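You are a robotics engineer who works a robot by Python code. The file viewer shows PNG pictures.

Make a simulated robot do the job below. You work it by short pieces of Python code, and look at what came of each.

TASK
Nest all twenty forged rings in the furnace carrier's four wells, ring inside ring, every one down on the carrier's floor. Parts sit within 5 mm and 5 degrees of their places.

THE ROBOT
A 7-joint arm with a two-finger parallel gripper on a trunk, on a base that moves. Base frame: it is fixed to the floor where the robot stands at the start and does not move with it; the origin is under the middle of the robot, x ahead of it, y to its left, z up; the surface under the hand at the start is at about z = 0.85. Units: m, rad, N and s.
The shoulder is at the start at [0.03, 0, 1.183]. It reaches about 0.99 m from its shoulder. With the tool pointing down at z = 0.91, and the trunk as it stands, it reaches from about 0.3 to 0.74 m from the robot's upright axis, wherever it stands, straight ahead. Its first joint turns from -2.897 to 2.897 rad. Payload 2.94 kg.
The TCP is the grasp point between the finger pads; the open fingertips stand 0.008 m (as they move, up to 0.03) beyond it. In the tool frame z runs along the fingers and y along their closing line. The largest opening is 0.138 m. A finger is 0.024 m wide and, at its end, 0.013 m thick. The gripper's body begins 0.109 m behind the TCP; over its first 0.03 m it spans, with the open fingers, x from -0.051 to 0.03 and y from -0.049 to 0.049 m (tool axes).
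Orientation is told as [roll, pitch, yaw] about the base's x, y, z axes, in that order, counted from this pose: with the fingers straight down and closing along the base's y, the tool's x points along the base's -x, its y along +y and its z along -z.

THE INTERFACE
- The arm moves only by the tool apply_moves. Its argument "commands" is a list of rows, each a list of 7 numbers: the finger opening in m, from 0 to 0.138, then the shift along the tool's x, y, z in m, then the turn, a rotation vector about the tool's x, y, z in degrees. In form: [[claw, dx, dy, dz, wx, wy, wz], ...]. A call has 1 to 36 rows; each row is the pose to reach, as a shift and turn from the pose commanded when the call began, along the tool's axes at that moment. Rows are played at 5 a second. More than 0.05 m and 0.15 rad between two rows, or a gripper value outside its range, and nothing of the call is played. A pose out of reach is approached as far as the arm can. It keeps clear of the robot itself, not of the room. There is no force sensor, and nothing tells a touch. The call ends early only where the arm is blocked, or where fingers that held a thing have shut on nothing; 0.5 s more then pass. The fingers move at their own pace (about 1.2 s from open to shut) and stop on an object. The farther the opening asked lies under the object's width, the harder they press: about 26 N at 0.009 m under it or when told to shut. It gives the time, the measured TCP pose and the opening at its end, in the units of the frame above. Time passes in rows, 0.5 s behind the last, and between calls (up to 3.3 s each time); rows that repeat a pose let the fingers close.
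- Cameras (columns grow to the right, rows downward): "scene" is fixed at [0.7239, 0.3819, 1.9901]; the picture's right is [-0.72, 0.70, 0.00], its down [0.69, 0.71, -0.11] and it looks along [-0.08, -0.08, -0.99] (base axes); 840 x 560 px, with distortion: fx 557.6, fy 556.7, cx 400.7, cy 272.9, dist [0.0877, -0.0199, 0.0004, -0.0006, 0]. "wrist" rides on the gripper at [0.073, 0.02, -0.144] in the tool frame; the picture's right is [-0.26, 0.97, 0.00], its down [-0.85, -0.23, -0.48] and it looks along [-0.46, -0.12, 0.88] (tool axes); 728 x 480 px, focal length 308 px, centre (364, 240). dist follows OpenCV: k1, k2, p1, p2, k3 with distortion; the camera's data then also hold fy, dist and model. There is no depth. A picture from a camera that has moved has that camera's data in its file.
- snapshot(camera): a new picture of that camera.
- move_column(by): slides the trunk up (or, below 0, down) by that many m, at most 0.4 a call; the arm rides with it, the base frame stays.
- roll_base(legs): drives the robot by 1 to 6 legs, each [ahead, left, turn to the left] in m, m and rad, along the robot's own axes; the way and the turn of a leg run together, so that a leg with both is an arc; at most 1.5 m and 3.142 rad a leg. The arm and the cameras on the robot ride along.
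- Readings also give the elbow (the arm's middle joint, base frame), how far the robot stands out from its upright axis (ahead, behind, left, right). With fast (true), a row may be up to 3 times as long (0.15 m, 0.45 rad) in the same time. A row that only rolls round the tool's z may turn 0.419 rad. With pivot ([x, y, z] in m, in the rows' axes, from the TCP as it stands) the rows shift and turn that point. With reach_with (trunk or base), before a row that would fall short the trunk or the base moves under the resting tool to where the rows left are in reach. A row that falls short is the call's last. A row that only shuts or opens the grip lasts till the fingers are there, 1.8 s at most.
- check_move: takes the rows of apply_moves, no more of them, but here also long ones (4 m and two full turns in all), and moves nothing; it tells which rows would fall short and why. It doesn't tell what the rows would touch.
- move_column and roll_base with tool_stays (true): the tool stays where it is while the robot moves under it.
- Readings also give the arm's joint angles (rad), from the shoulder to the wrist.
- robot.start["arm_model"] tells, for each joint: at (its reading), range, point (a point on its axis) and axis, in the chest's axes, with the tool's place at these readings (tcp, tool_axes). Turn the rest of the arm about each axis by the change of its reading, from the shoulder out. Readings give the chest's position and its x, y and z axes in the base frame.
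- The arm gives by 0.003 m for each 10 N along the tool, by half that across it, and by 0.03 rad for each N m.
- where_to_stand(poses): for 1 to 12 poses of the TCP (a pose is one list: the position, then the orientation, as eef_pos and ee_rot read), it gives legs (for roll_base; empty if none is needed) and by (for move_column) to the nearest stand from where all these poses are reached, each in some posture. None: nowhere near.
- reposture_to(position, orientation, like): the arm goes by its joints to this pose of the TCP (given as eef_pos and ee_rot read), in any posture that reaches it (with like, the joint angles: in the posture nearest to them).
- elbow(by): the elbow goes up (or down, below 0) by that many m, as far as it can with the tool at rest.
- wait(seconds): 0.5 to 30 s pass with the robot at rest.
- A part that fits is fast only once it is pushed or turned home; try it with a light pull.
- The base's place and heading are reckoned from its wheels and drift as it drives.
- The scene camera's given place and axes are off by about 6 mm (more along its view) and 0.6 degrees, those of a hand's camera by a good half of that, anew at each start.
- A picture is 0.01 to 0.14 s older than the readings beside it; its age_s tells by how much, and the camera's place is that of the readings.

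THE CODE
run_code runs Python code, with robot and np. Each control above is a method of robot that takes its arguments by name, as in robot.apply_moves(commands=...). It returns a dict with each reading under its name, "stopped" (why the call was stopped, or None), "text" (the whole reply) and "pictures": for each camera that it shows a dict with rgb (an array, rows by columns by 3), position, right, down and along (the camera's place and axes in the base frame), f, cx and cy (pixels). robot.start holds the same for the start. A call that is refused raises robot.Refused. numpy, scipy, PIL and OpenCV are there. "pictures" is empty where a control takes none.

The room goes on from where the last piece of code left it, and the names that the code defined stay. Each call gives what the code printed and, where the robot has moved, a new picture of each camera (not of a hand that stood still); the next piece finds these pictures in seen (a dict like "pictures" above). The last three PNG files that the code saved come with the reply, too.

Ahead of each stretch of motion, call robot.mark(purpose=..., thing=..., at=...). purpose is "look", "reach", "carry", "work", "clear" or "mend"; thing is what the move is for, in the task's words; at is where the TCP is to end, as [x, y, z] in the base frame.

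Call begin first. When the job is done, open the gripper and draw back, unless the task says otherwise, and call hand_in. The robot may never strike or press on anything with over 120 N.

Request:
begin()

```text
The code runs in /workdir/runs/start0.
time_s: 0.0
eef_pos: [0.4841, 0.0227, 1.184]
ee_rot: [0.002, 0.002, 0.0]
finger_gap: 0.1381
joint angles: [-0.166, 0.218, -0.136, 1.66, 0.031, 1.265, 0.023]
elbow: [0.1391, 0.0154, 1.5251]
trunk travel left (down, up): [-0.404, 0.05]
robot x, y, heading: [-0.0031, -0.0023, 0.003]
stands out: [0.535, 0.283, 0.283, 0.283]
chest position: [-0.0001, -0.0007, 1.1842]
chest axes: [[1.0, 0.0, 0.0], [0.0, 1.0, 0.0], [0.0, 0.0, 1.0]]
at 0 s; pictures: scene, wrist
```

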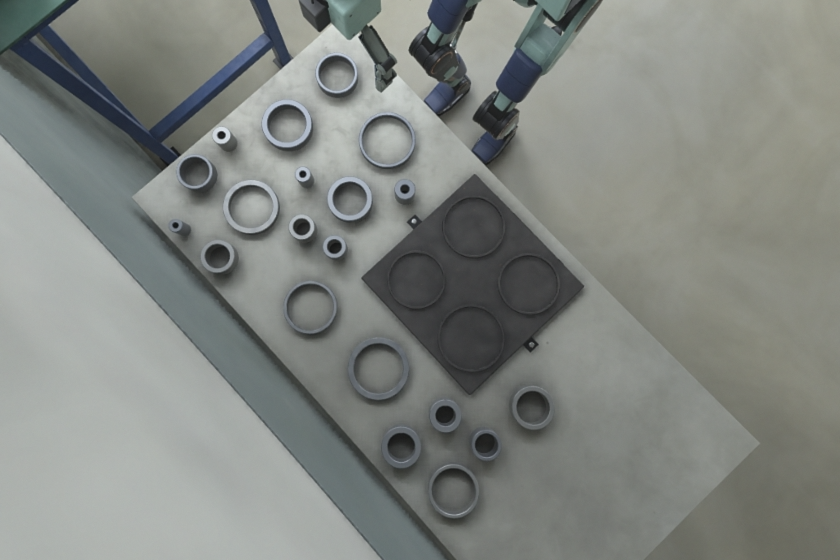

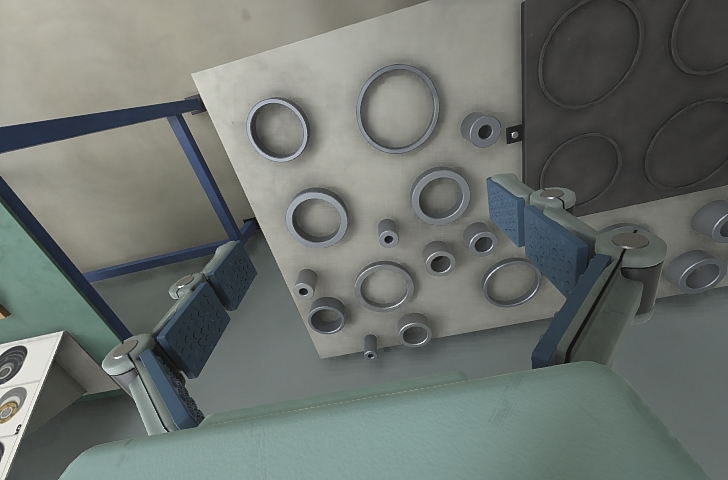

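```python
import cv2, os
from PIL import Image
s=robot.start
print(s.keys())
for k,v in s.items():
    if k not in('pictures',): print(k,v)
for c,p in s['pictures'].items():
    print(c,{k:v for k,v in p.items() if k!='rgb'},p['rgb'].shape)
def save(img,name,scale=1):
    im=Image.fromarray(img)
    if scale!=1: im=im.resize((int(im.width*scale),int(im.height*scale)),Image.BICUBIC)
    im.save(name)
sc=s['pictures']['scene']['rgb']
save(sc[30:350,140:460],'a.png',4)
save(sc[160:540,330:600],'b.png',3.5)
save(s['pictures']['wrist']['rgb'],'c.png',2)
```

```text
dict_keys(['stopped', 'text', 'time_s', 'eef_pos', 'ee_rot', 'finger_gap', 'joint angles', 'elbow', 'trunk travel left (down, up)', 'robot x, y, heading', 'stands out', 'chest position', 'chest axes', 'pictures', 'arm_model'])
stopped None
text time_s: 0.0
eef_pos: [0.4841, 0.0227, 1.184]
ee_rot: [0.002, 0.002, 0.0]
finger_gap: 0.1381
joint angles: [-0.166, 0.218, -0.136, 1.66, 0.031, 1.265, 0.023]
elbow: [0.1391, 0.0154, 1.5251]
trunk travel left (down, up): [-0.404, 0.05]
robot x, y, heading: [-0.0031, -0.0023, 0.003]
stands out: [0.535, 0.283, 0.283, 0.283]
chest position: [-0.0001, -0.0007, 1.1842]
chest axes: [[1.0, 0.0, 0.0], [0.0, 1.0, 0.0], [0.0, 0.0, 1.0]]
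time_s 0.0
eef_pos [0.4841, 0.0227, 1.184]
ee_rot [0.002, 0.002, 0.0]
finger_gap 0.1381
joint angles [-0.166, 0.218, -0.136, 1.66, 0.031, 1.265, 0.023]
elbow [0.1391, 0.0154, 1.5251]
trunk travel left (down, up) [-0.404, 0.05]
robot x, y, heading [-0.0031, -0.0023, 0.003]
stands out [0.535, 0.283, 0.283, 0.283]
chest position [-0.0001, -0.0007, 1.1842]
chest axes [[1.0, 0.0, 0.0], [0.0, 1.0, 0.0], [0.0, 0.0, 1.0]]
arm_model {'at': [-0.16511, 0.21834, -0.13544, 1.66033, 0.03229, 1.26484, 0.02251], 'range': [[-2.86234, 2.86234], [-1.46608, 2.05949], [-2.56563, 2.56563], [0.03491, 2.56563], [-2.86234, 2.86234], [-2.00713, 2.00713], [-3.00197, 3.00197]], 'point': [[0.03, 0.0, -0.14], [0.03, 0.0, 0.0], [0.0531, 0.0038, 0.1054], [0.1403, 0.0137, 0.3441], [0.2574, 0.0175, 0.343], [0.4843, 0.0229, 0.2713], [0.4843, 0.023, 0.2013]], 'axis': [[0.0, 0.0, -1.0], [-0.1644, 0.9864, 0.0], [0.2137, 0.0356, 0.9762], [-0.0329, 0.999, -0.0292], [0.9533, 0.0226, -0.3011], [-0.0232, 0.9997, 0.0015], [0.0001, 0.0015, -1.0]], 'slides': [False, False, False, False, False, False, False], 'tcp': [0.4843, 0.0233, -0.0007], 'tool_axes': [[-1.0, -0.0008, -0.0001], [-0.0008, 1.0, 0.0015], [0.0001, 0.0015, -1.0]]}
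scene {'position': array([0.7239, 0.3819, 1.9901]), 'right': array([-0.7158,  0.6983,  0.    ]), 'down': array([ 0.6939,  0.7113, -0.1126]), 'along': array([-0.0786, -0.0806, -0.9936]), 'f': 557.6, 'cx': 400.7, 'cy': 272.9, 'fy': 556.7, 'dist': array([ 0.0877, -0.0199,  0.0004, -0.0006,  0.    ]), 'model': 'radial', 'age_s': 0.044} (560, 840, 3)
wrist {'position': array([0.4122, 0.0426, 1.3274]), 'right': array([0.2634, 0.9647, 0.003 ]), 'down': array([ 0.849 , -0.2333,  0.4742]), 'along': array([ 0.4581, -0.1224, -0.8804]), 'f': 308.2, 'cx': 364.0, 'cy': 240.0, 'age_s': 0.034} (480, 728, 3)
at 0 s; pictures: a.png, b.png, c.png
```

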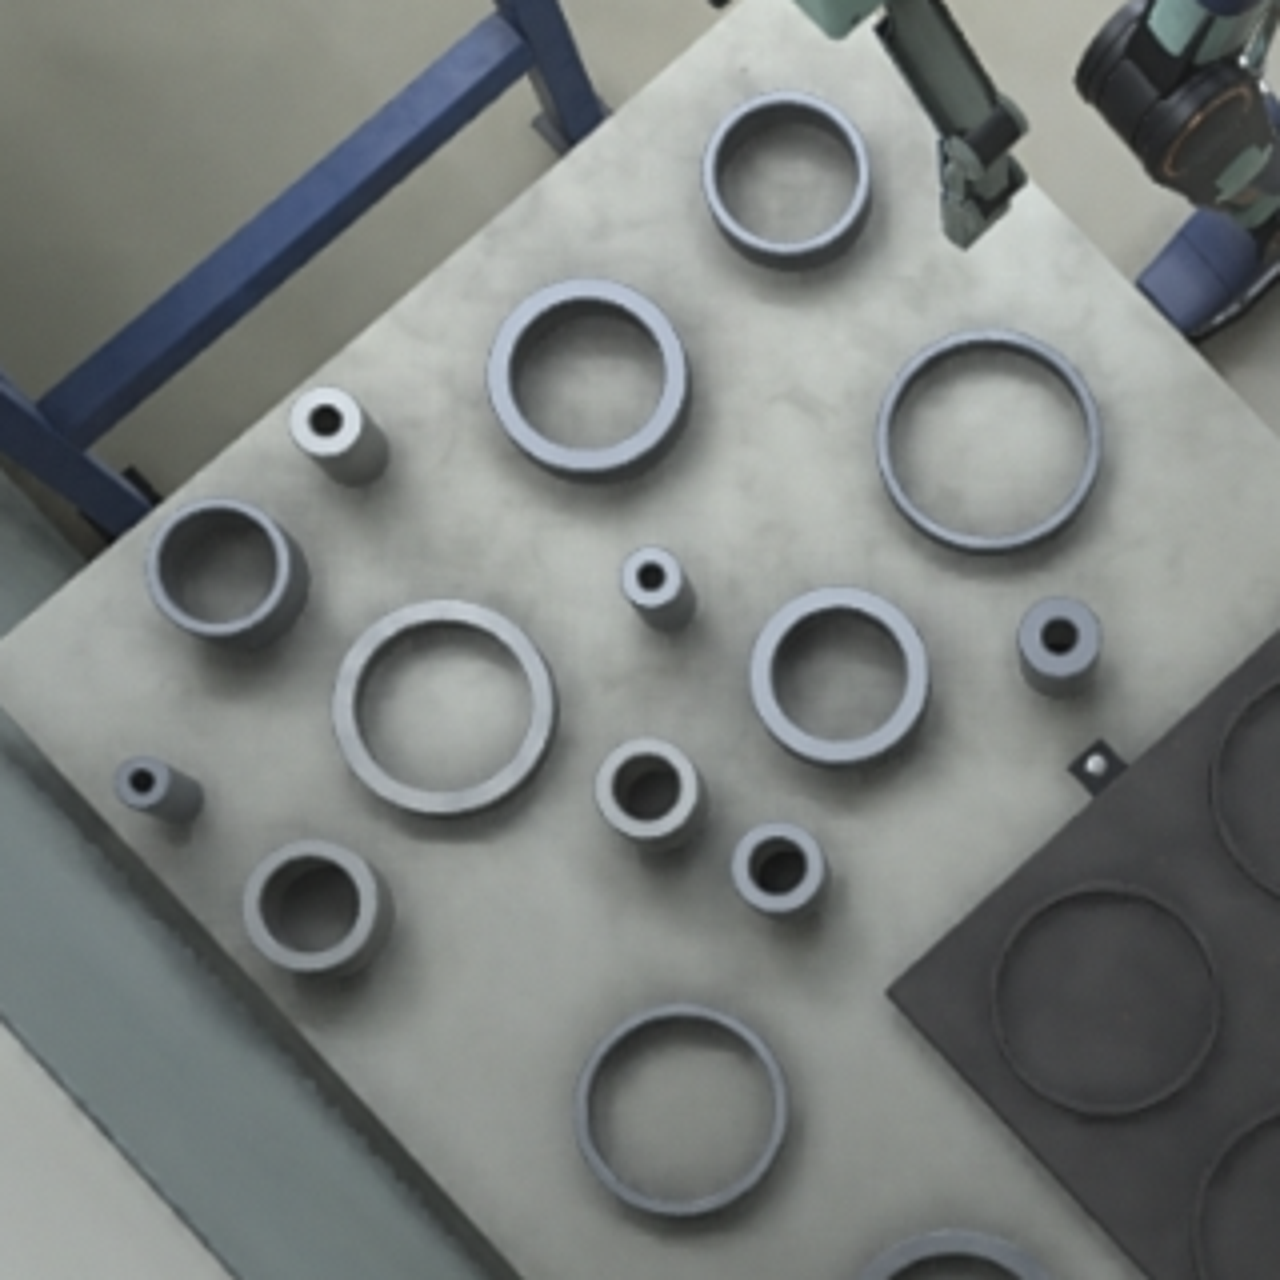

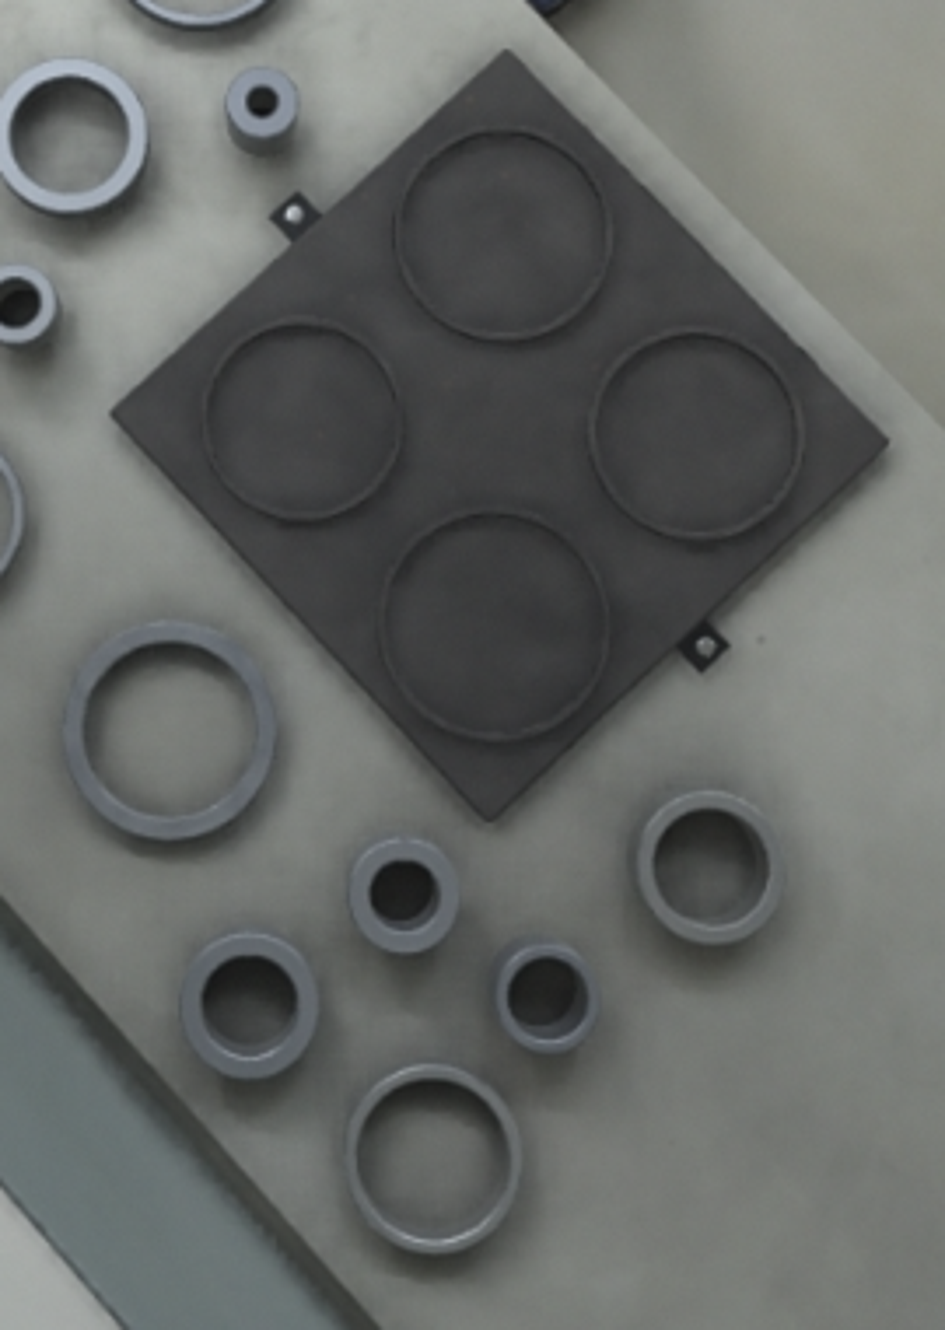

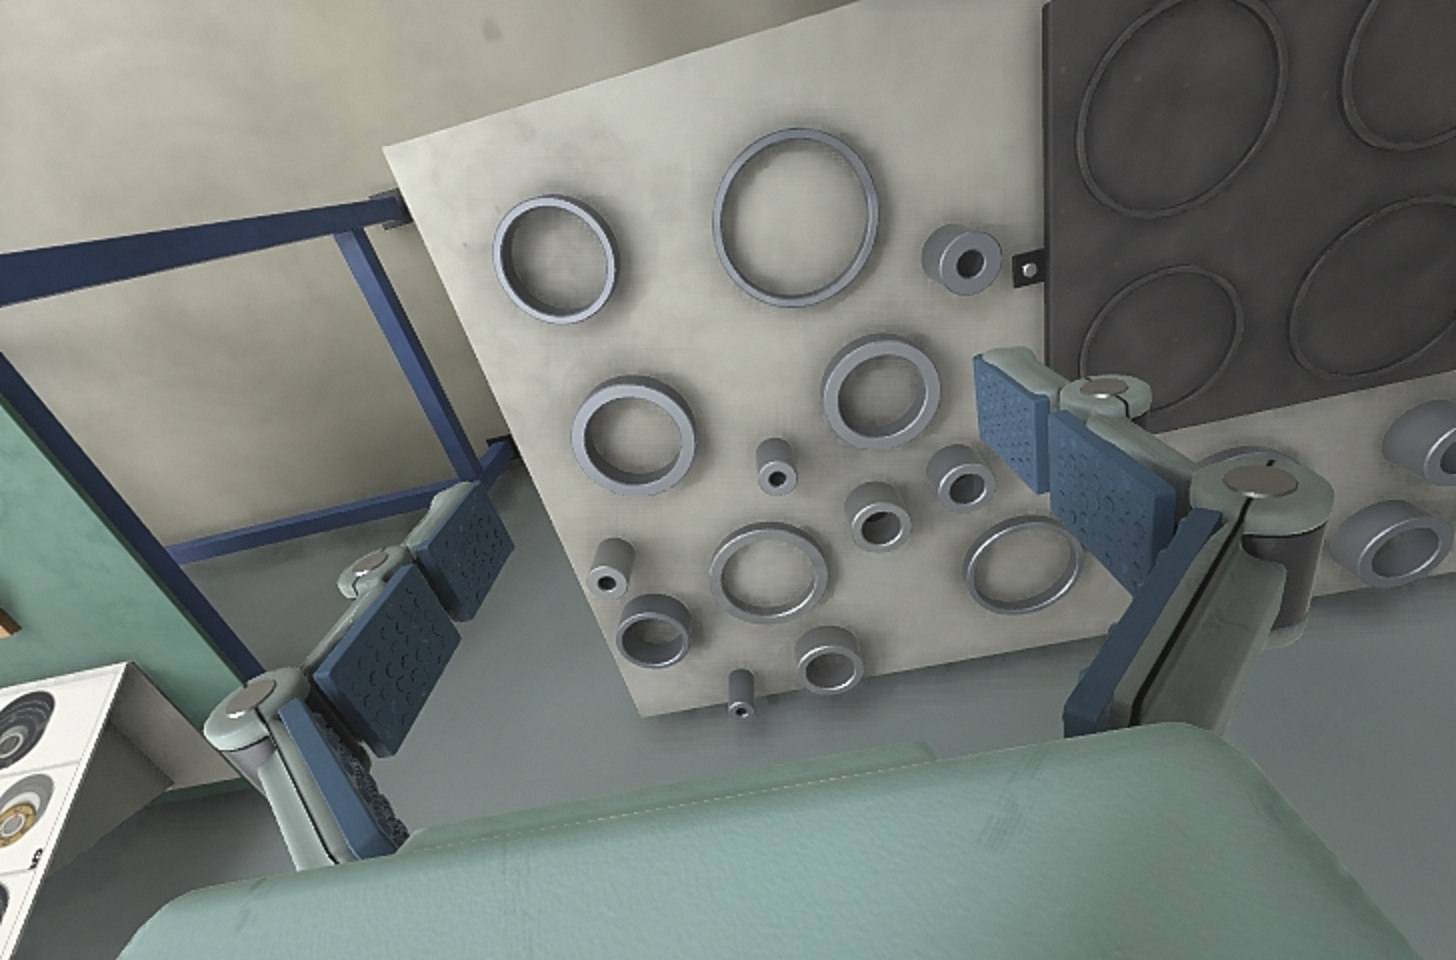

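```python
from scipy.spatial.transform import Rotation as Rot
from scipy.optimize import least_squares
from scipy import ndimage as ndi
class Cam:
    def __init__(s,p):
        s.pos=np.array(p['position'],float)
        R=np.stack([p['right'],p['down'],p['along']],1).astype(float)
        u,_,vt=np.linalg.svd(R); s.R=u@vt
        s.f=p['f']; s.fy=p.get('fy',p['f']); s.cx=p['cx']; s.cy=p['cy']
        s.dist=np.array(p.get('dist',np.zeros(5)),float); s.rgb=p['rgb']
    def copy(s):
        import copy; return copy.copy(s)
    def proj(s,P):
        P=np.asarray(P,float); q=(P-s.pos)@s.R
        x=q[...,0]/q[...,2]; y=q[...,1]/q[...,2]
        k1,k2,p1,p2,k3=s.dist; r2=x*x+y*y; d=1+k1*r2+k2*r2*r2+k3*r2**3
        xd=x*d+2*p1*x*y+p2*(r2+2*x*x); yd=y*d+p1*(r2+2*y*y)+2*p2*x*y
        return np.stack([s.f*xd+s.cx,s.fy*yd+s.cy],-1)
    def ray(s,uv):
        uv=np.asarray(uv,float)
        xd=(uv[...,0]-s.cx)/s.f; yd=(uv[...,1]-s.cy)/s.fy; x=xd.copy();y=yd.copy()
        k1,k2,p1,p2,k3=s.dist
        for _ in range(12):
            r2=x*x+y*y; d=1+k1*r2+k2*r2*r2+k3*r2**3
            x,y=(xd-2*p1*x*y-p2*(r2+2*x*x))/d,(yd-p1*(r2+2*y*y)-2*p2*x*y)/d
        return np.stack([x,y,np.ones_like(x)],-1)@s.R.T
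    def onz(s,uv,z):
        d=s.ray(uv); t=(z-s.pos[2])/d[...,2]
        return s.pos+d*t[...,None]
S0=Cam(s['pictures']['scene']); W0=Cam(s['pictures']['wrist'])
px=[(336.5,73.5,21),(287,124,25),(387.5,139.5,28),(221,135.5,9),(194.5,172,17.5),(251,206.5,27.5),(302.7,174,7.5),(350,198.5,22),(405,189.5,10),(175.5,225.5,6.5),(302,227,12.5),(334.7,246.7,11.5),(218,256.5,16.5),(310.5,307.3,26.5),(378.5,368.5,30.5),(445.5,415.7,16),(533,408,21),(486.3,444.7,15.5),(401.3,447,20.5),(454,491,26)]
wpx={0:(277.5,130),1:(316.5,219.5),2:(398,108.5),3:(303.5,291),4:(326.5,319.5),5:(385,288),6:(388.5,239),7:(441.5,197),8:(485.5,131.5),9:(370.5,355.5),10:(440.5,264.5),11:(484,244.5),12:(415,334),13:(512.5,283)}
def tri(cams,uvs):
    A=np.zeros((3,3));b=np.zeros(3)
    for c,uv in zip(cams,uvs):
        d=c.ray(uv);d/=np.linalg.norm(d);M=np.eye(3)-np.outer(d,d);A+=M;b+=M@c.pos
    P=np.linalg.solve(A,b)
    return P,[np.round(c.proj(P)-uv,1) for c,uv in zip(cams,uvs)]
for i,(u,v,r) in enumerate(px):
    P=S0.onz(np.array([u,v]),0.88)
    print(i,P.round(3),round(2*np.linalg.norm(S0.onz(np.array([u+r,v]),0.88)-P),4), tri([S0,W0],[np.array([u,v]),np.array(wpx[i])]) if i in wpx else '')
for uv in [(474,227),(416.5,280),(529,284),(471.5,339),(475,174),(361.5,278),(469.5,395),(584,286),(132,197),(759,443),(334,27)]:
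    print(uv,S0.onz(np.array(uv),0.855).round(3))
print(tri([S0,W0],[np.array([132,197]),np.array([320.5,358.5])]))
print(tri([S0,W0],[np.array([414,221]),np.array([514.7,135])]))
```

```text
0 [ 0.441 -0.098  0.88 ] 0.0865 (array([ 0.44606183, -0.08533002,  0.90216902]), [array([1.2, 0.7]), array([-1.5,  1.3])])
1 [ 0.588 -0.09   0.88 ] 0.1018 (array([ 0.58810893, -0.08430237,  0.88616011]), [array([1.4, 1. ]), array([-1.7,  1.2])])
2 [0.463 0.076 0.88 ] 0.1148 (array([0.46359869, 0.07675818, 0.88331855]), [array([0.1, 0. ]), array([-0.1,  0.1])])
3 [ 0.701 -0.165  0.88 ] 0.036 (array([ 0.70105616, -0.14650677,  0.90611827]), [array([2. , 1.8]), array([-2.5,  1.5])])
4 [ 0.79  -0.145  0.88 ] 0.0692 (array([ 0.78940078, -0.13689359,  0.88646317]), [array([2. , 1.7]), array([-2.2,  1.4])])
5 [ 0.758 -0.015  0.88 ] 0.1098 (array([ 0.75670912, -0.01353175,  0.87368019]), [array([1.9, 1. ]), array([-1.7,  1.4])])
6 [0.637 0.008 0.88 ] 0.0303 (array([0.63870833, 0.01960186, 0.91006758]), [array([0.9, 0.4]), array([-0.9,  0.9])])
7 [0.603 0.111 0.88 ] 0.0892 (array([0.60314921, 0.11315945, 0.88440104]), [array([0.6, 0.1]), array([-0.6,  0.7])])
8 [0.51  0.176 0.88 ] 0.0407 (array([0.51672097, 0.17985291, 0.90783459]), [array([-0.7,  0. ]), array([ 0.6, -1. ])])
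9 [ 0.891 -0.09   0.88 ] 0.0253 (array([ 0.88655418, -0.07579039,  0.90321081]), [array([1.8, 1.3]), array([-1.7,  1.2])])
10 [0.713 0.086 0.88 ] 0.0501 (array([0.71314709, 0.09205047, 0.89932022]), [array([0.4, 0.1]), array([-0.3,  0.3])])
11 [0.694 0.161 0.88 ] 0.0462 (array([0.69425843, 0.16513967, 0.89845304]), [array([0.2, 0. ]), array([-0.2,  0.2])])
12 [0.873 0.014 0.88 ] 0.0647 (array([0.8716586 , 0.0192495 , 0.88522775]), [array([1.5, 0.8]), array([-1.3,  1. ])])
13 [0.812 0.216 0.88 ] 0.1048 (array([0.81188677, 0.21620942, 0.86744856]), [array([1.1, 0.2]), array([-0.9,  0.9])])
14 [0.799 0.397 0.88 ] 0.1196 
15 [0.768 0.552 0.88 ] 0.0618 
16 [0.637 0.659 0.88 ] 0.0803 
17 [0.75  0.644 0.88 ] 0.0592 
18 [0.87  0.534 0.88 ] 0.0787 
19 [0.854 0.66  0.88 ] 0.0983 
(474, 227) [0.459 0.327 0.855]
(416.5, 280) [0.621 0.323 0.855]
(529, 284) [0.463 0.488 0.855]
(471.5, 339) [0.626 0.486 0.855]
(475, 174) [0.378 0.249 0.855]
(361.5, 278) [0.699 0.241 0.855]
(469.5, 395) [0.707 0.561 0.855]
(584, 286) [0.387 0.568 0.855]
(132, 197) [ 0.917 -0.204  0.855]
(759, 443) [0.372 1.003 0.855]
(334, 27) [ 0.368 -0.185  0.855]
(array([ 0.9159172 , -0.19654222,  0.85900752]), [array([2.1, 1.8]), array([-2.1,  1.3])])
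(array([0.54222991, 0.23247918, 0.86898525]), [array([-0.7,  0.1]), array([ 0.7, -1. ])])
at 0 s; pictures: none, as the robot has not moved
```

```python
def crop(img,u,v,half,out=300):
    k=out/(2*half)
    M=np.array([[k,0,out/2-0.5-k*u],[0,k,out/2-0.5-k*v]])
    return cv2.warpAffine(img,M,(out,out),flags=cv2.INTER_CUBIC),M
def sheet(ims,n):
    while len(ims)%n: ims=ims+[np.zeros_like(ims[0])]
    return np.vstack([np.hstack(ims[i:i+n]) for i in range(0,len(ims),n)])
sn=[robot.snapshot(camera='scene')['pictures']['scene']['rgb'].astype(float) for _ in range(6)]
print([np.std(a-sn[0]) for a in sn])
wn=[robot.snapshot(camera='wrist') for _ in range(3)]
print([np.std(a['pictures']['wrist']['rgb'].astype(float)-W0.rgb) for a in wn], wn[-1]['text'])
scm=np.mean(sn+[sc.astype(float)],0)
ims=[]
for i,(u,v,r) in enumerate(px):
    im,M=crop(np.clip(scm*1.3,0,255).astype(np.uint8),u,v,38,320); cv2.putText(im,str(i),(5,25),0,0.9,(255,0,0),2); ims.append(im)
save(sheet(ims,5),'a.png')
ims=[]
for i,(u,v) in wpx.items():
    im,M=crop(W0.rgb,u,v,52,320); cv2.putText(im,str(i),(5,25),0,0.9,(255,0,0),2); ims.append(im)
save(sheet(ims,5),'b.png')
```

```text
[np.float64(0.0), np.float64(1.0824068217818021), np.float64(1.0830980614020476), np.float64(1.081736372170354), np.float64(1.0821703354884482), np.float64(1.0824299174223737)]
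[np.float64(1.362081289177581), np.float64(2.377347192757441), np.float64(1.1759807386999972)] taken
at 0 s; pictures: a.png, b.png
```

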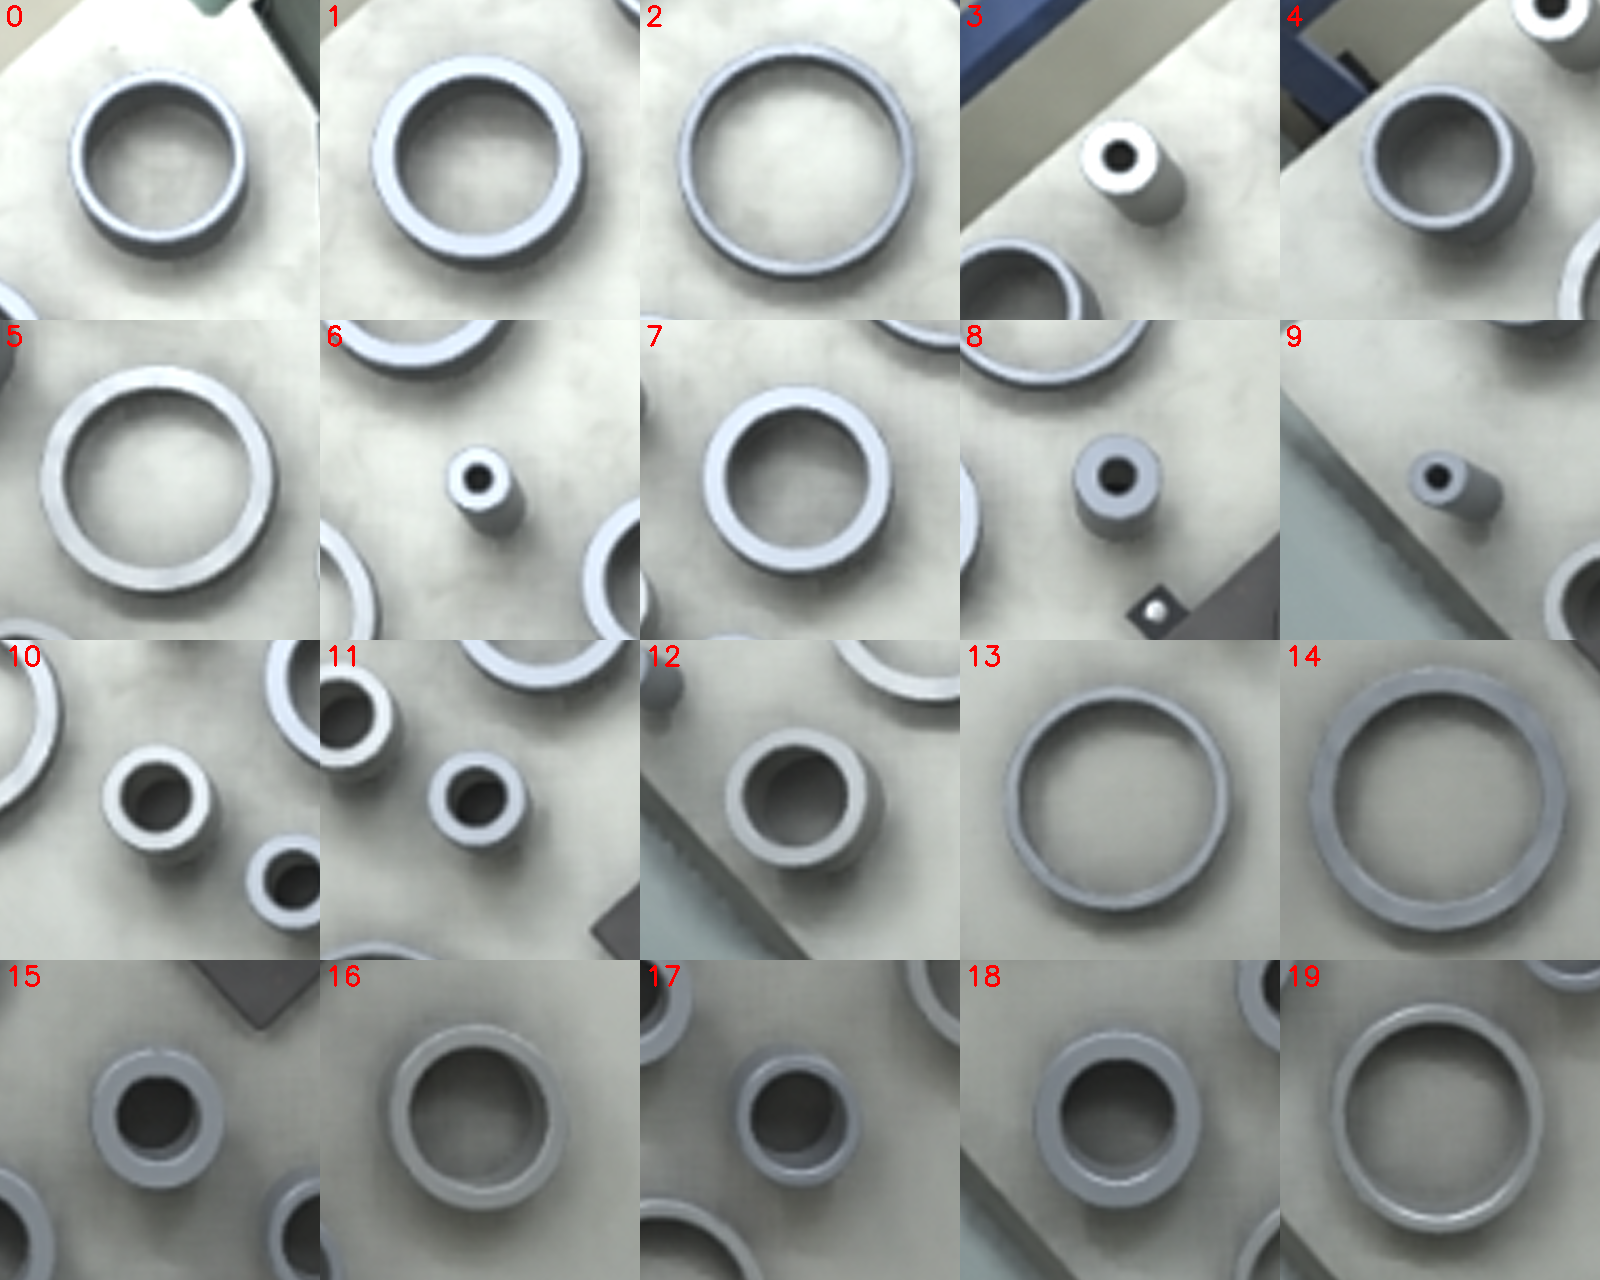

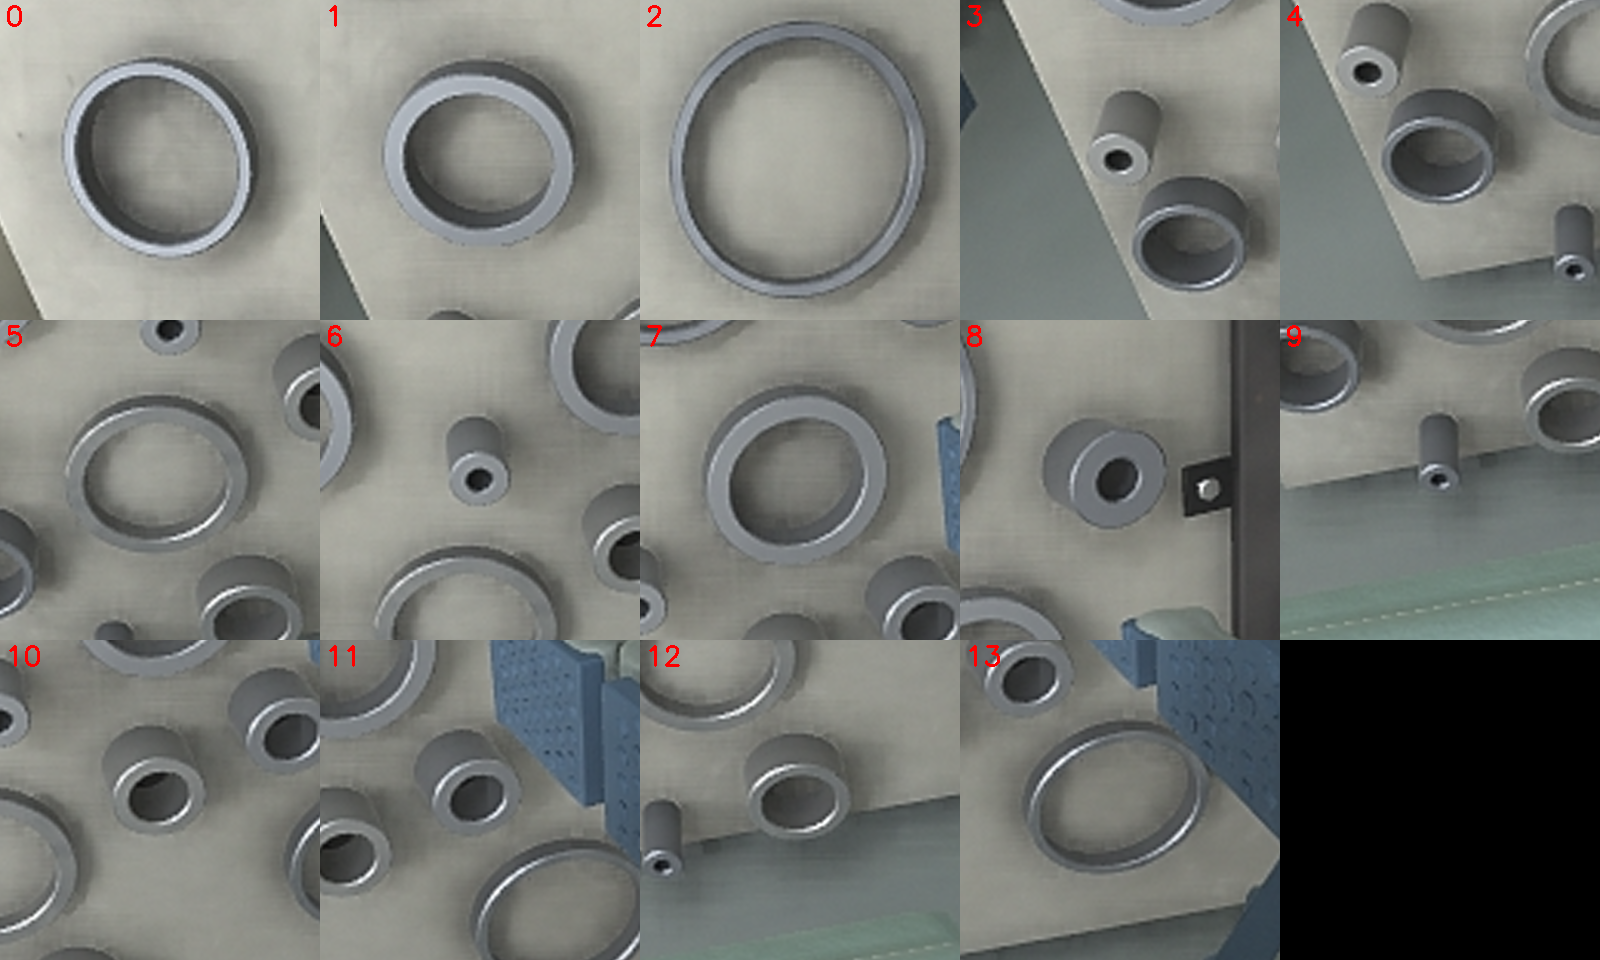

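```python
ZT=0.85
def circ(c,r,z,th): return np.stack([c[0]+r*np.cos(th),c[1]+r*np.sin(th),np.full_like(th,z)],-1)
def prep(img):
    im=img.astype(float)
    return [ndi.spline_filter(im[...,k],3) for k in range(3)]
def samp(pre,uv):
    return np.stack([ndi.map_coordinates(p,[uv[...,1],uv[...,0]],order=3,prefilter=False,mode='nearest') for p in pre],-1)
def edges(cam,pre,c,r,z,th,win,ming=3.0,sig=None):
    uv=cam.proj(circ(c,r,z,th)); t=cam.proj(circ(c,r,z,th+1e-3))-uv
    t/=np.linalg.norm(t,axis=1,keepdims=True); n=np.stack([t[:,1],-t[:,0]],1)
    out=cam.proj(circ(c,r+1e-4,z,th))-uv; n*=np.sign((out*n).sum(1))[:,None]
    ss=np.arange(-win-0.5,win+0.51,0.125)
    pr=sum(samp(pre,uv[:,None]+ss[None,:,None]*n[:,None]+k*t[:,None]) for k in(-0.7,0,0.7))/3
    d=pr[:,8:]-pr[:,:-8]
    lum=d.mean(-1); ch=d-lum[...,None]
    g=np.sqrt(lum**2+4*(ch**2).sum(-1)); s2=ss[4:-4]
    gw=g*np.exp(-0.5*(s2/(sig or win))**2)
    loc=np.zeros_like(g,bool); loc[:,1:-1]=(g[:,1:-1]>=g[:,2:])&(g[:,1:-1]>=g[:,:-2])
    k=np.argmax(gw*loc,1); gi=g[np.arange(len(k)),k]
    H,W=pre[0].shape
    ok=(k>0)&(gi>ming)&(uv[:,0]>3)&(uv[:,0]<W-4)&(uv[:,1]>3)&(uv[:,1]<H-4)
    return uv+s2[k][:,None]*n,n,ok,gi
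rank0={0:1,1:1,2:0,3:4,4:2,5:0,6:4,7:1,8:4,9:4,10:3,11:3,12:2,13:0,14:0,15:3,16:2,17:3,18:2,19:1}
rin=[18.2,19.5,25,4,14.8,22,3.5,17,4.6,3,8.3,7,12.3,23.5,25,10,16.7,11.8,13.7,22.3]
preS=prep(scm)
rings={}
th=np.linspace(0,2*np.pi,72,endpoint=False)
ims=[]
for i,(u,v,r) in enumerate(px):
    h=0.02+0.01*rank0[i]; z=ZT+h
    P=S0.onz(np.array([u-0.3,v-0.3]),z); k=np.linalg.norm(S0.onz(np.array([u+0.7,v-0.3]),z)-P)
    p=np.array([P[0],P[1],r*k,rin[i]*k])
    for win in(1.5,1.2,1.0):
        E=[edges(S0,preS,p[:2],p[2+j],z,th,win) for j in(0,1)]
        Q=[S0.onz(e[0][e[2]],z)[:,:2] for e in E]
        f=lambda p:np.concatenate([np.linalg.norm(Q[j]-p[:2],axis=1)-p[2+j] for j in(0,1)])*1000
        o=least_squares(f,p,loss='cauchy',f_scale=0.4,x_scale=1e-3);p=o.x
    rings[i]=dict(c=p[:2].copy(),ro=p[2],ri=p[3],h=h,z0=ZT)
    print(i,rank0[i],p[:2].round(4),'OD %.1f ID %.1f'%(p[2]*2000,p[3]*2000),'res %.2f'%np.median(abs(o.fun)))
wells={}
for i,(u,v,r) in enumerate([(473.5,226.7,30),(416.3,279.5,28),(528.5,283.5,29.5),(471,338.5,32)]):
    P=S0.onz(np.array([u,v]),0.865); wells[i]=dict(c=P[:2])
im,M=crop(np.clip((scm-40)*5,0,255).astype(np.uint8),472,283,115,1380); save(im,'a.png')
save(np.clip((W0.rgb[0:230,500:728].astype(float)-40)*4,0,255).astype(np.uint8),'b.png',5)
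```

```text
0 1 [ 0.4405 -0.0993] OD 84.4 ID 75.3 res 0.24
1 1 [ 0.5878 -0.0927] OD 99.7 ID 80.2 res 0.24
2 0 [0.4616 0.0716] OD 114.2 ID 105.9 res 0.23
3 4 [ 0.7004 -0.1511] OD 34.0 ID 16.1 res 0.22
4 2 [ 0.7889 -0.1425] OD 68.7 ID 59.2 res 0.25
5 0 [ 0.7584 -0.0207] OD 109.9 ID 90.2 res 0.25
6 4 [0.6397 0.0169] OD 28.6 ID 13.9 res 0.24
7 1 [0.6039 0.1095] OD 89.5 ID 69.9 res 0.22
8 4 [0.5159 0.1791] OD 38.1 ID 18.2 res 0.24
9 4 [ 0.8859 -0.079 ] OD 25.0 ID 11.4 res 0.24
10 3 [0.7138 0.0895] OD 49.2 ID 33.9 res 0.23
11 3 [0.6948 0.1631] OD 44.3 ID 28.9 res 0.22
12 2 [0.8723 0.0151] OD 64.7 ID 48.5 res 0.23
13 0 [0.8132 0.2128] OD 104.3 ID 94.7 res 0.26
14 0 [0.7993 0.395 ] OD 121.2 ID 98.2 res 0.32
15 3 [0.7676 0.5476] OD 60.4 ID 37.7 res 0.23
16 2 [0.6368 0.6547] OD 81.1 ID 62.6 res 0.22
17 3 [0.75   0.6391] OD 55.9 ID 42.9 res 0.23
18 2 [0.8694 0.5312] OD 75.8 ID 52.7 res 0.25
19 1 [0.8547 0.6586] OD 96.1 ID 82.5 res 0.19
at 0 s; pictures: a.png, b.png
```

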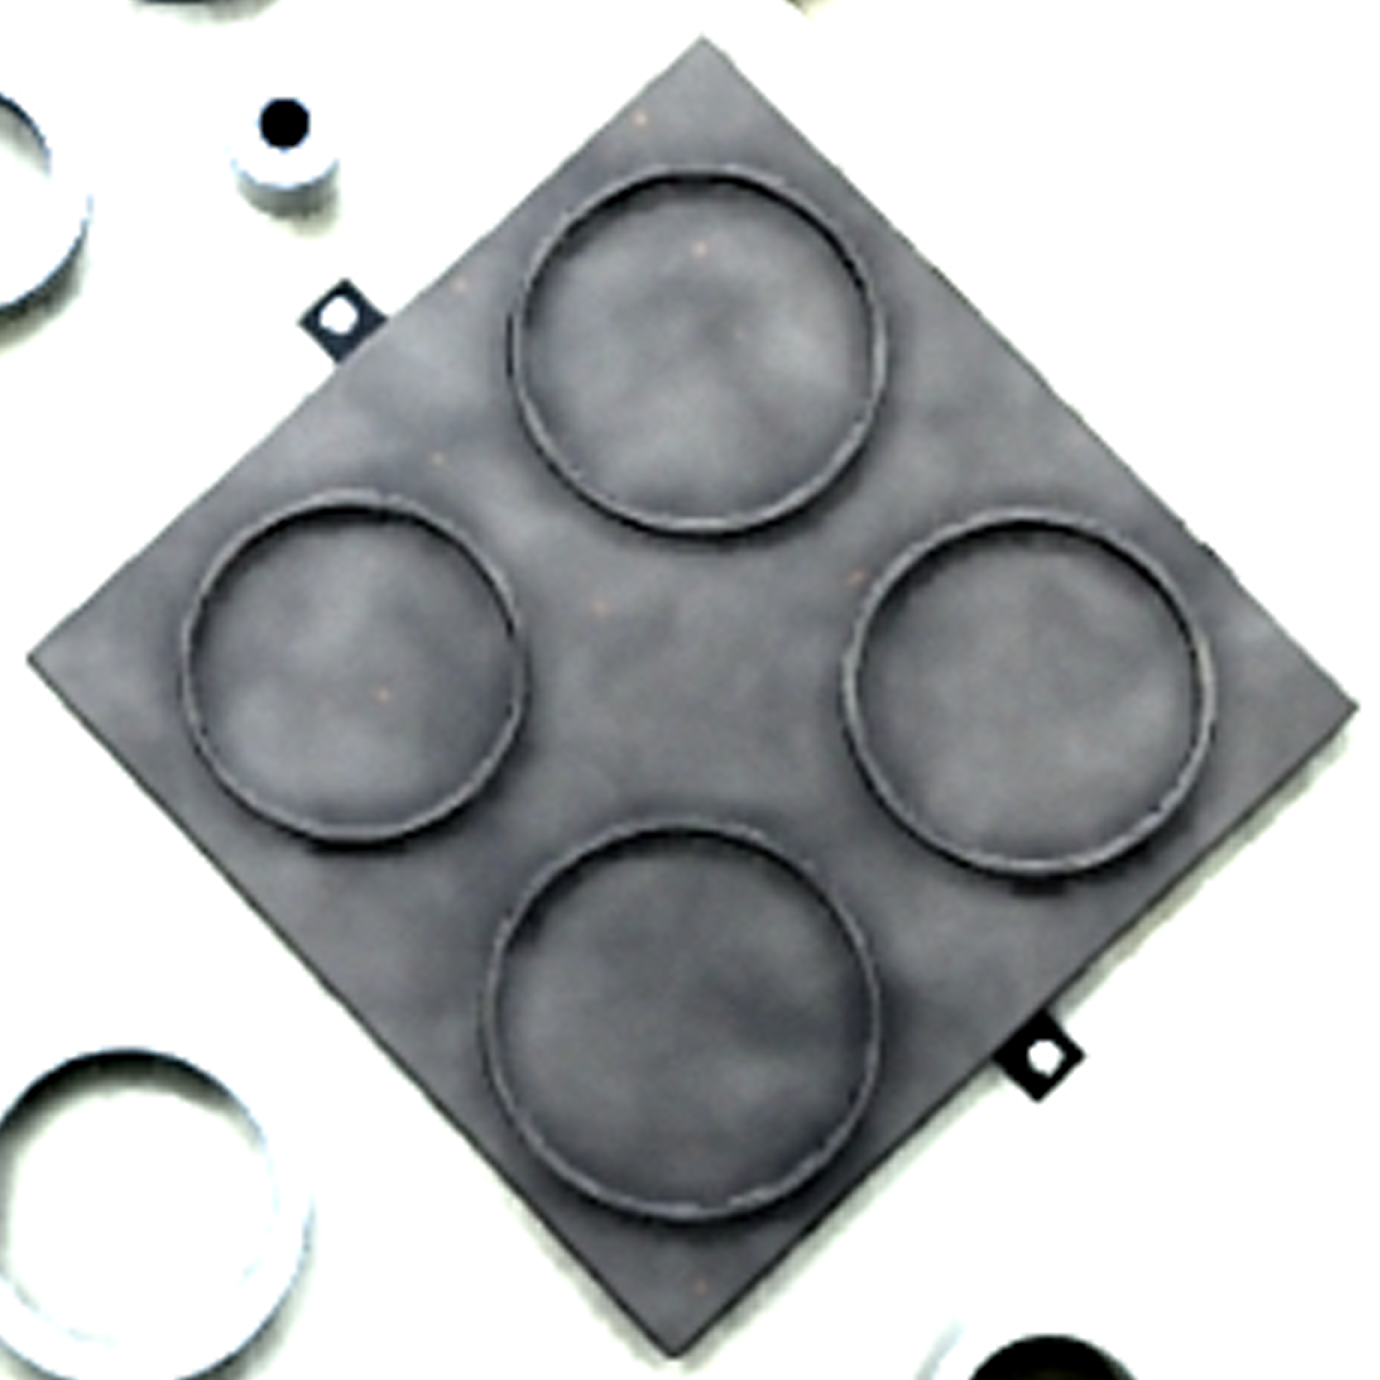

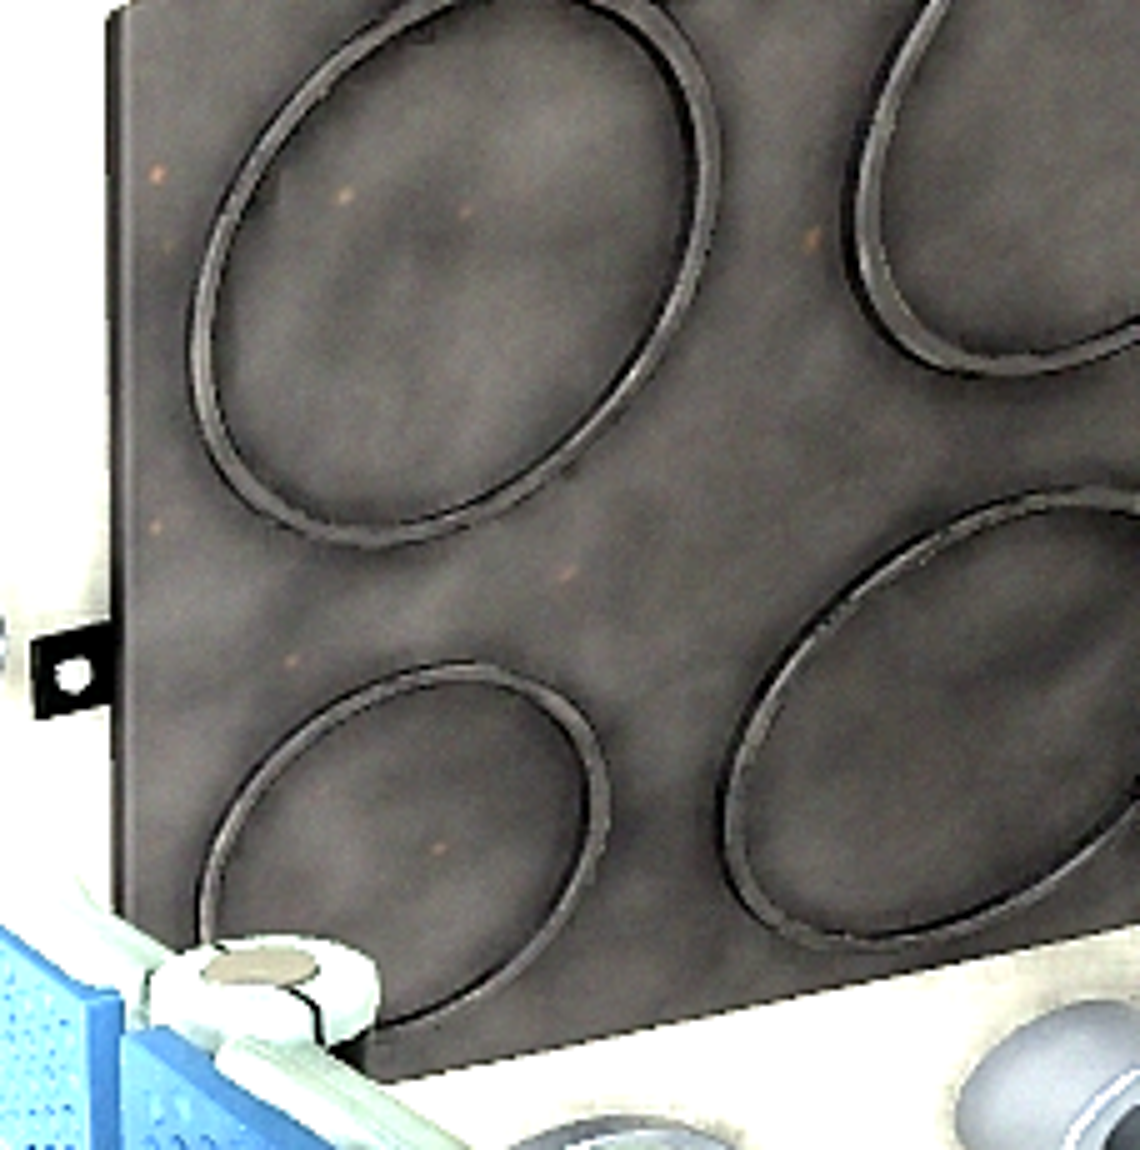

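```python
lumS=scm.mean(-1)
for i,(u,v,r) in enumerate([(473.5,226.7,29.7),(416.3,279.5,27.3),(528.5,283.5,29.3),(471,338.5,32)]):
    z=0.87; P=S0.onz(np.array([u,v]),z); k=np.linalg.norm(S0.onz(np.array([u+1,v]),z)-P)
    def score(p):
        t=np.linspace(0,2*np.pi,240)
        a=[samp(preS,S0.proj(circ(p[:2],p[2]+d,z,t))).mean(-1) for d in(-0.003,0,0.003)]
        return -(2*a[1]-a[0]-a[2]).mean()
    from scipy.optimize import minimize
    p0=np.array([P[0],P[1],r*k])
    o=minimize(score,p0,method='Nelder-Mead',options=dict(initial_simplex=p0+np.vstack([np.zeros(3),np.eye(3)*1e-3]),xatol=1e-5))
    print(i,o.x[:2].round(4),'mid dia %.1f'%(o.x[2]*2000),o.fun)
    wells[i]=dict(c=o.x[:2].copy(),ro=o.x[2]+0.002,ri=o.x[2]-0.002,h=0.006,z0=0.862)
for name,P in [('9',[0.886,-0.079,0.91]),('12',[0.872,0.015,0.89]),('18',[0.87,0.531,0.89]),('19',[0.855,0.659,0.88]),('14',[0.8,0.395,0.87]),('13',[0.813,0.213,0.87]),('5',[0.758,-0.02,0.87])]:
    r=robot.where_to_stand(poses=[P+[0,0,0]]); print(name,r['text'])
r=robot.where_to_stand(poses=[[0.886,-0.079,0.91,0,0,0],[0.62,0.32,0.92,0,0,0]]); print(r)
r=robot.where_to_stand(poses=[[0.855,0.659,0.88,0,0,0],[0.87,0.531,0.89,0,0,0],[0.46,0.32,0.92,0,0,0],[0.46,0.49,0.92,0,0,0]]); print(r)
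save(sc[0:180,280:640],'a.png',4)
```

```text
0 [0.4615 0.325 ] mid dia 123.6 -25.26138441661987
1 [0.6217 0.3211] mid dia 113.8 -23.20090139939841
2 [0.4657 0.485 ] mid dia 118.6 -27.783222717194477
3 [0.6257 0.481 ] mid dia 128.4 -18.88418058229164
9 legs: [[0.225, 0.15, 0.0]]
by: 0.0
12 legs: [[0.375, 0.225, 0.0]]
by: -0.3
18 legs: [[0.375, 0.375, 0.0]]
by: -0.3
19 legs: [[0.375, 0.45, 0.0]]
by: -0.3
14 legs: [[0.225, 0.225, 0.0]]
by: 0.0
13 legs: [[0.225, 0.15, 0.0]]
by: 0.0
5 legs: [[0.225, 0.15, 0.0]]
by: 0.0
{'stopped': None, 'text': 'legs: [[0.225, 0.15, 0.0]]\nby: 0.0', 'legs': [[0.225, 0.15, 0.0]], 'by': 0.0, 'pictures': {}}
{'stopped': None, 'text': 'legs: [[0.375, 0.525, 0.0]]\nby: -0.3', 'legs': [[0.375, 0.525, 0.0]], 'by': -0.3, 'pictures': {}}
at 0 s; pictures: scene, wrist, a.png
```

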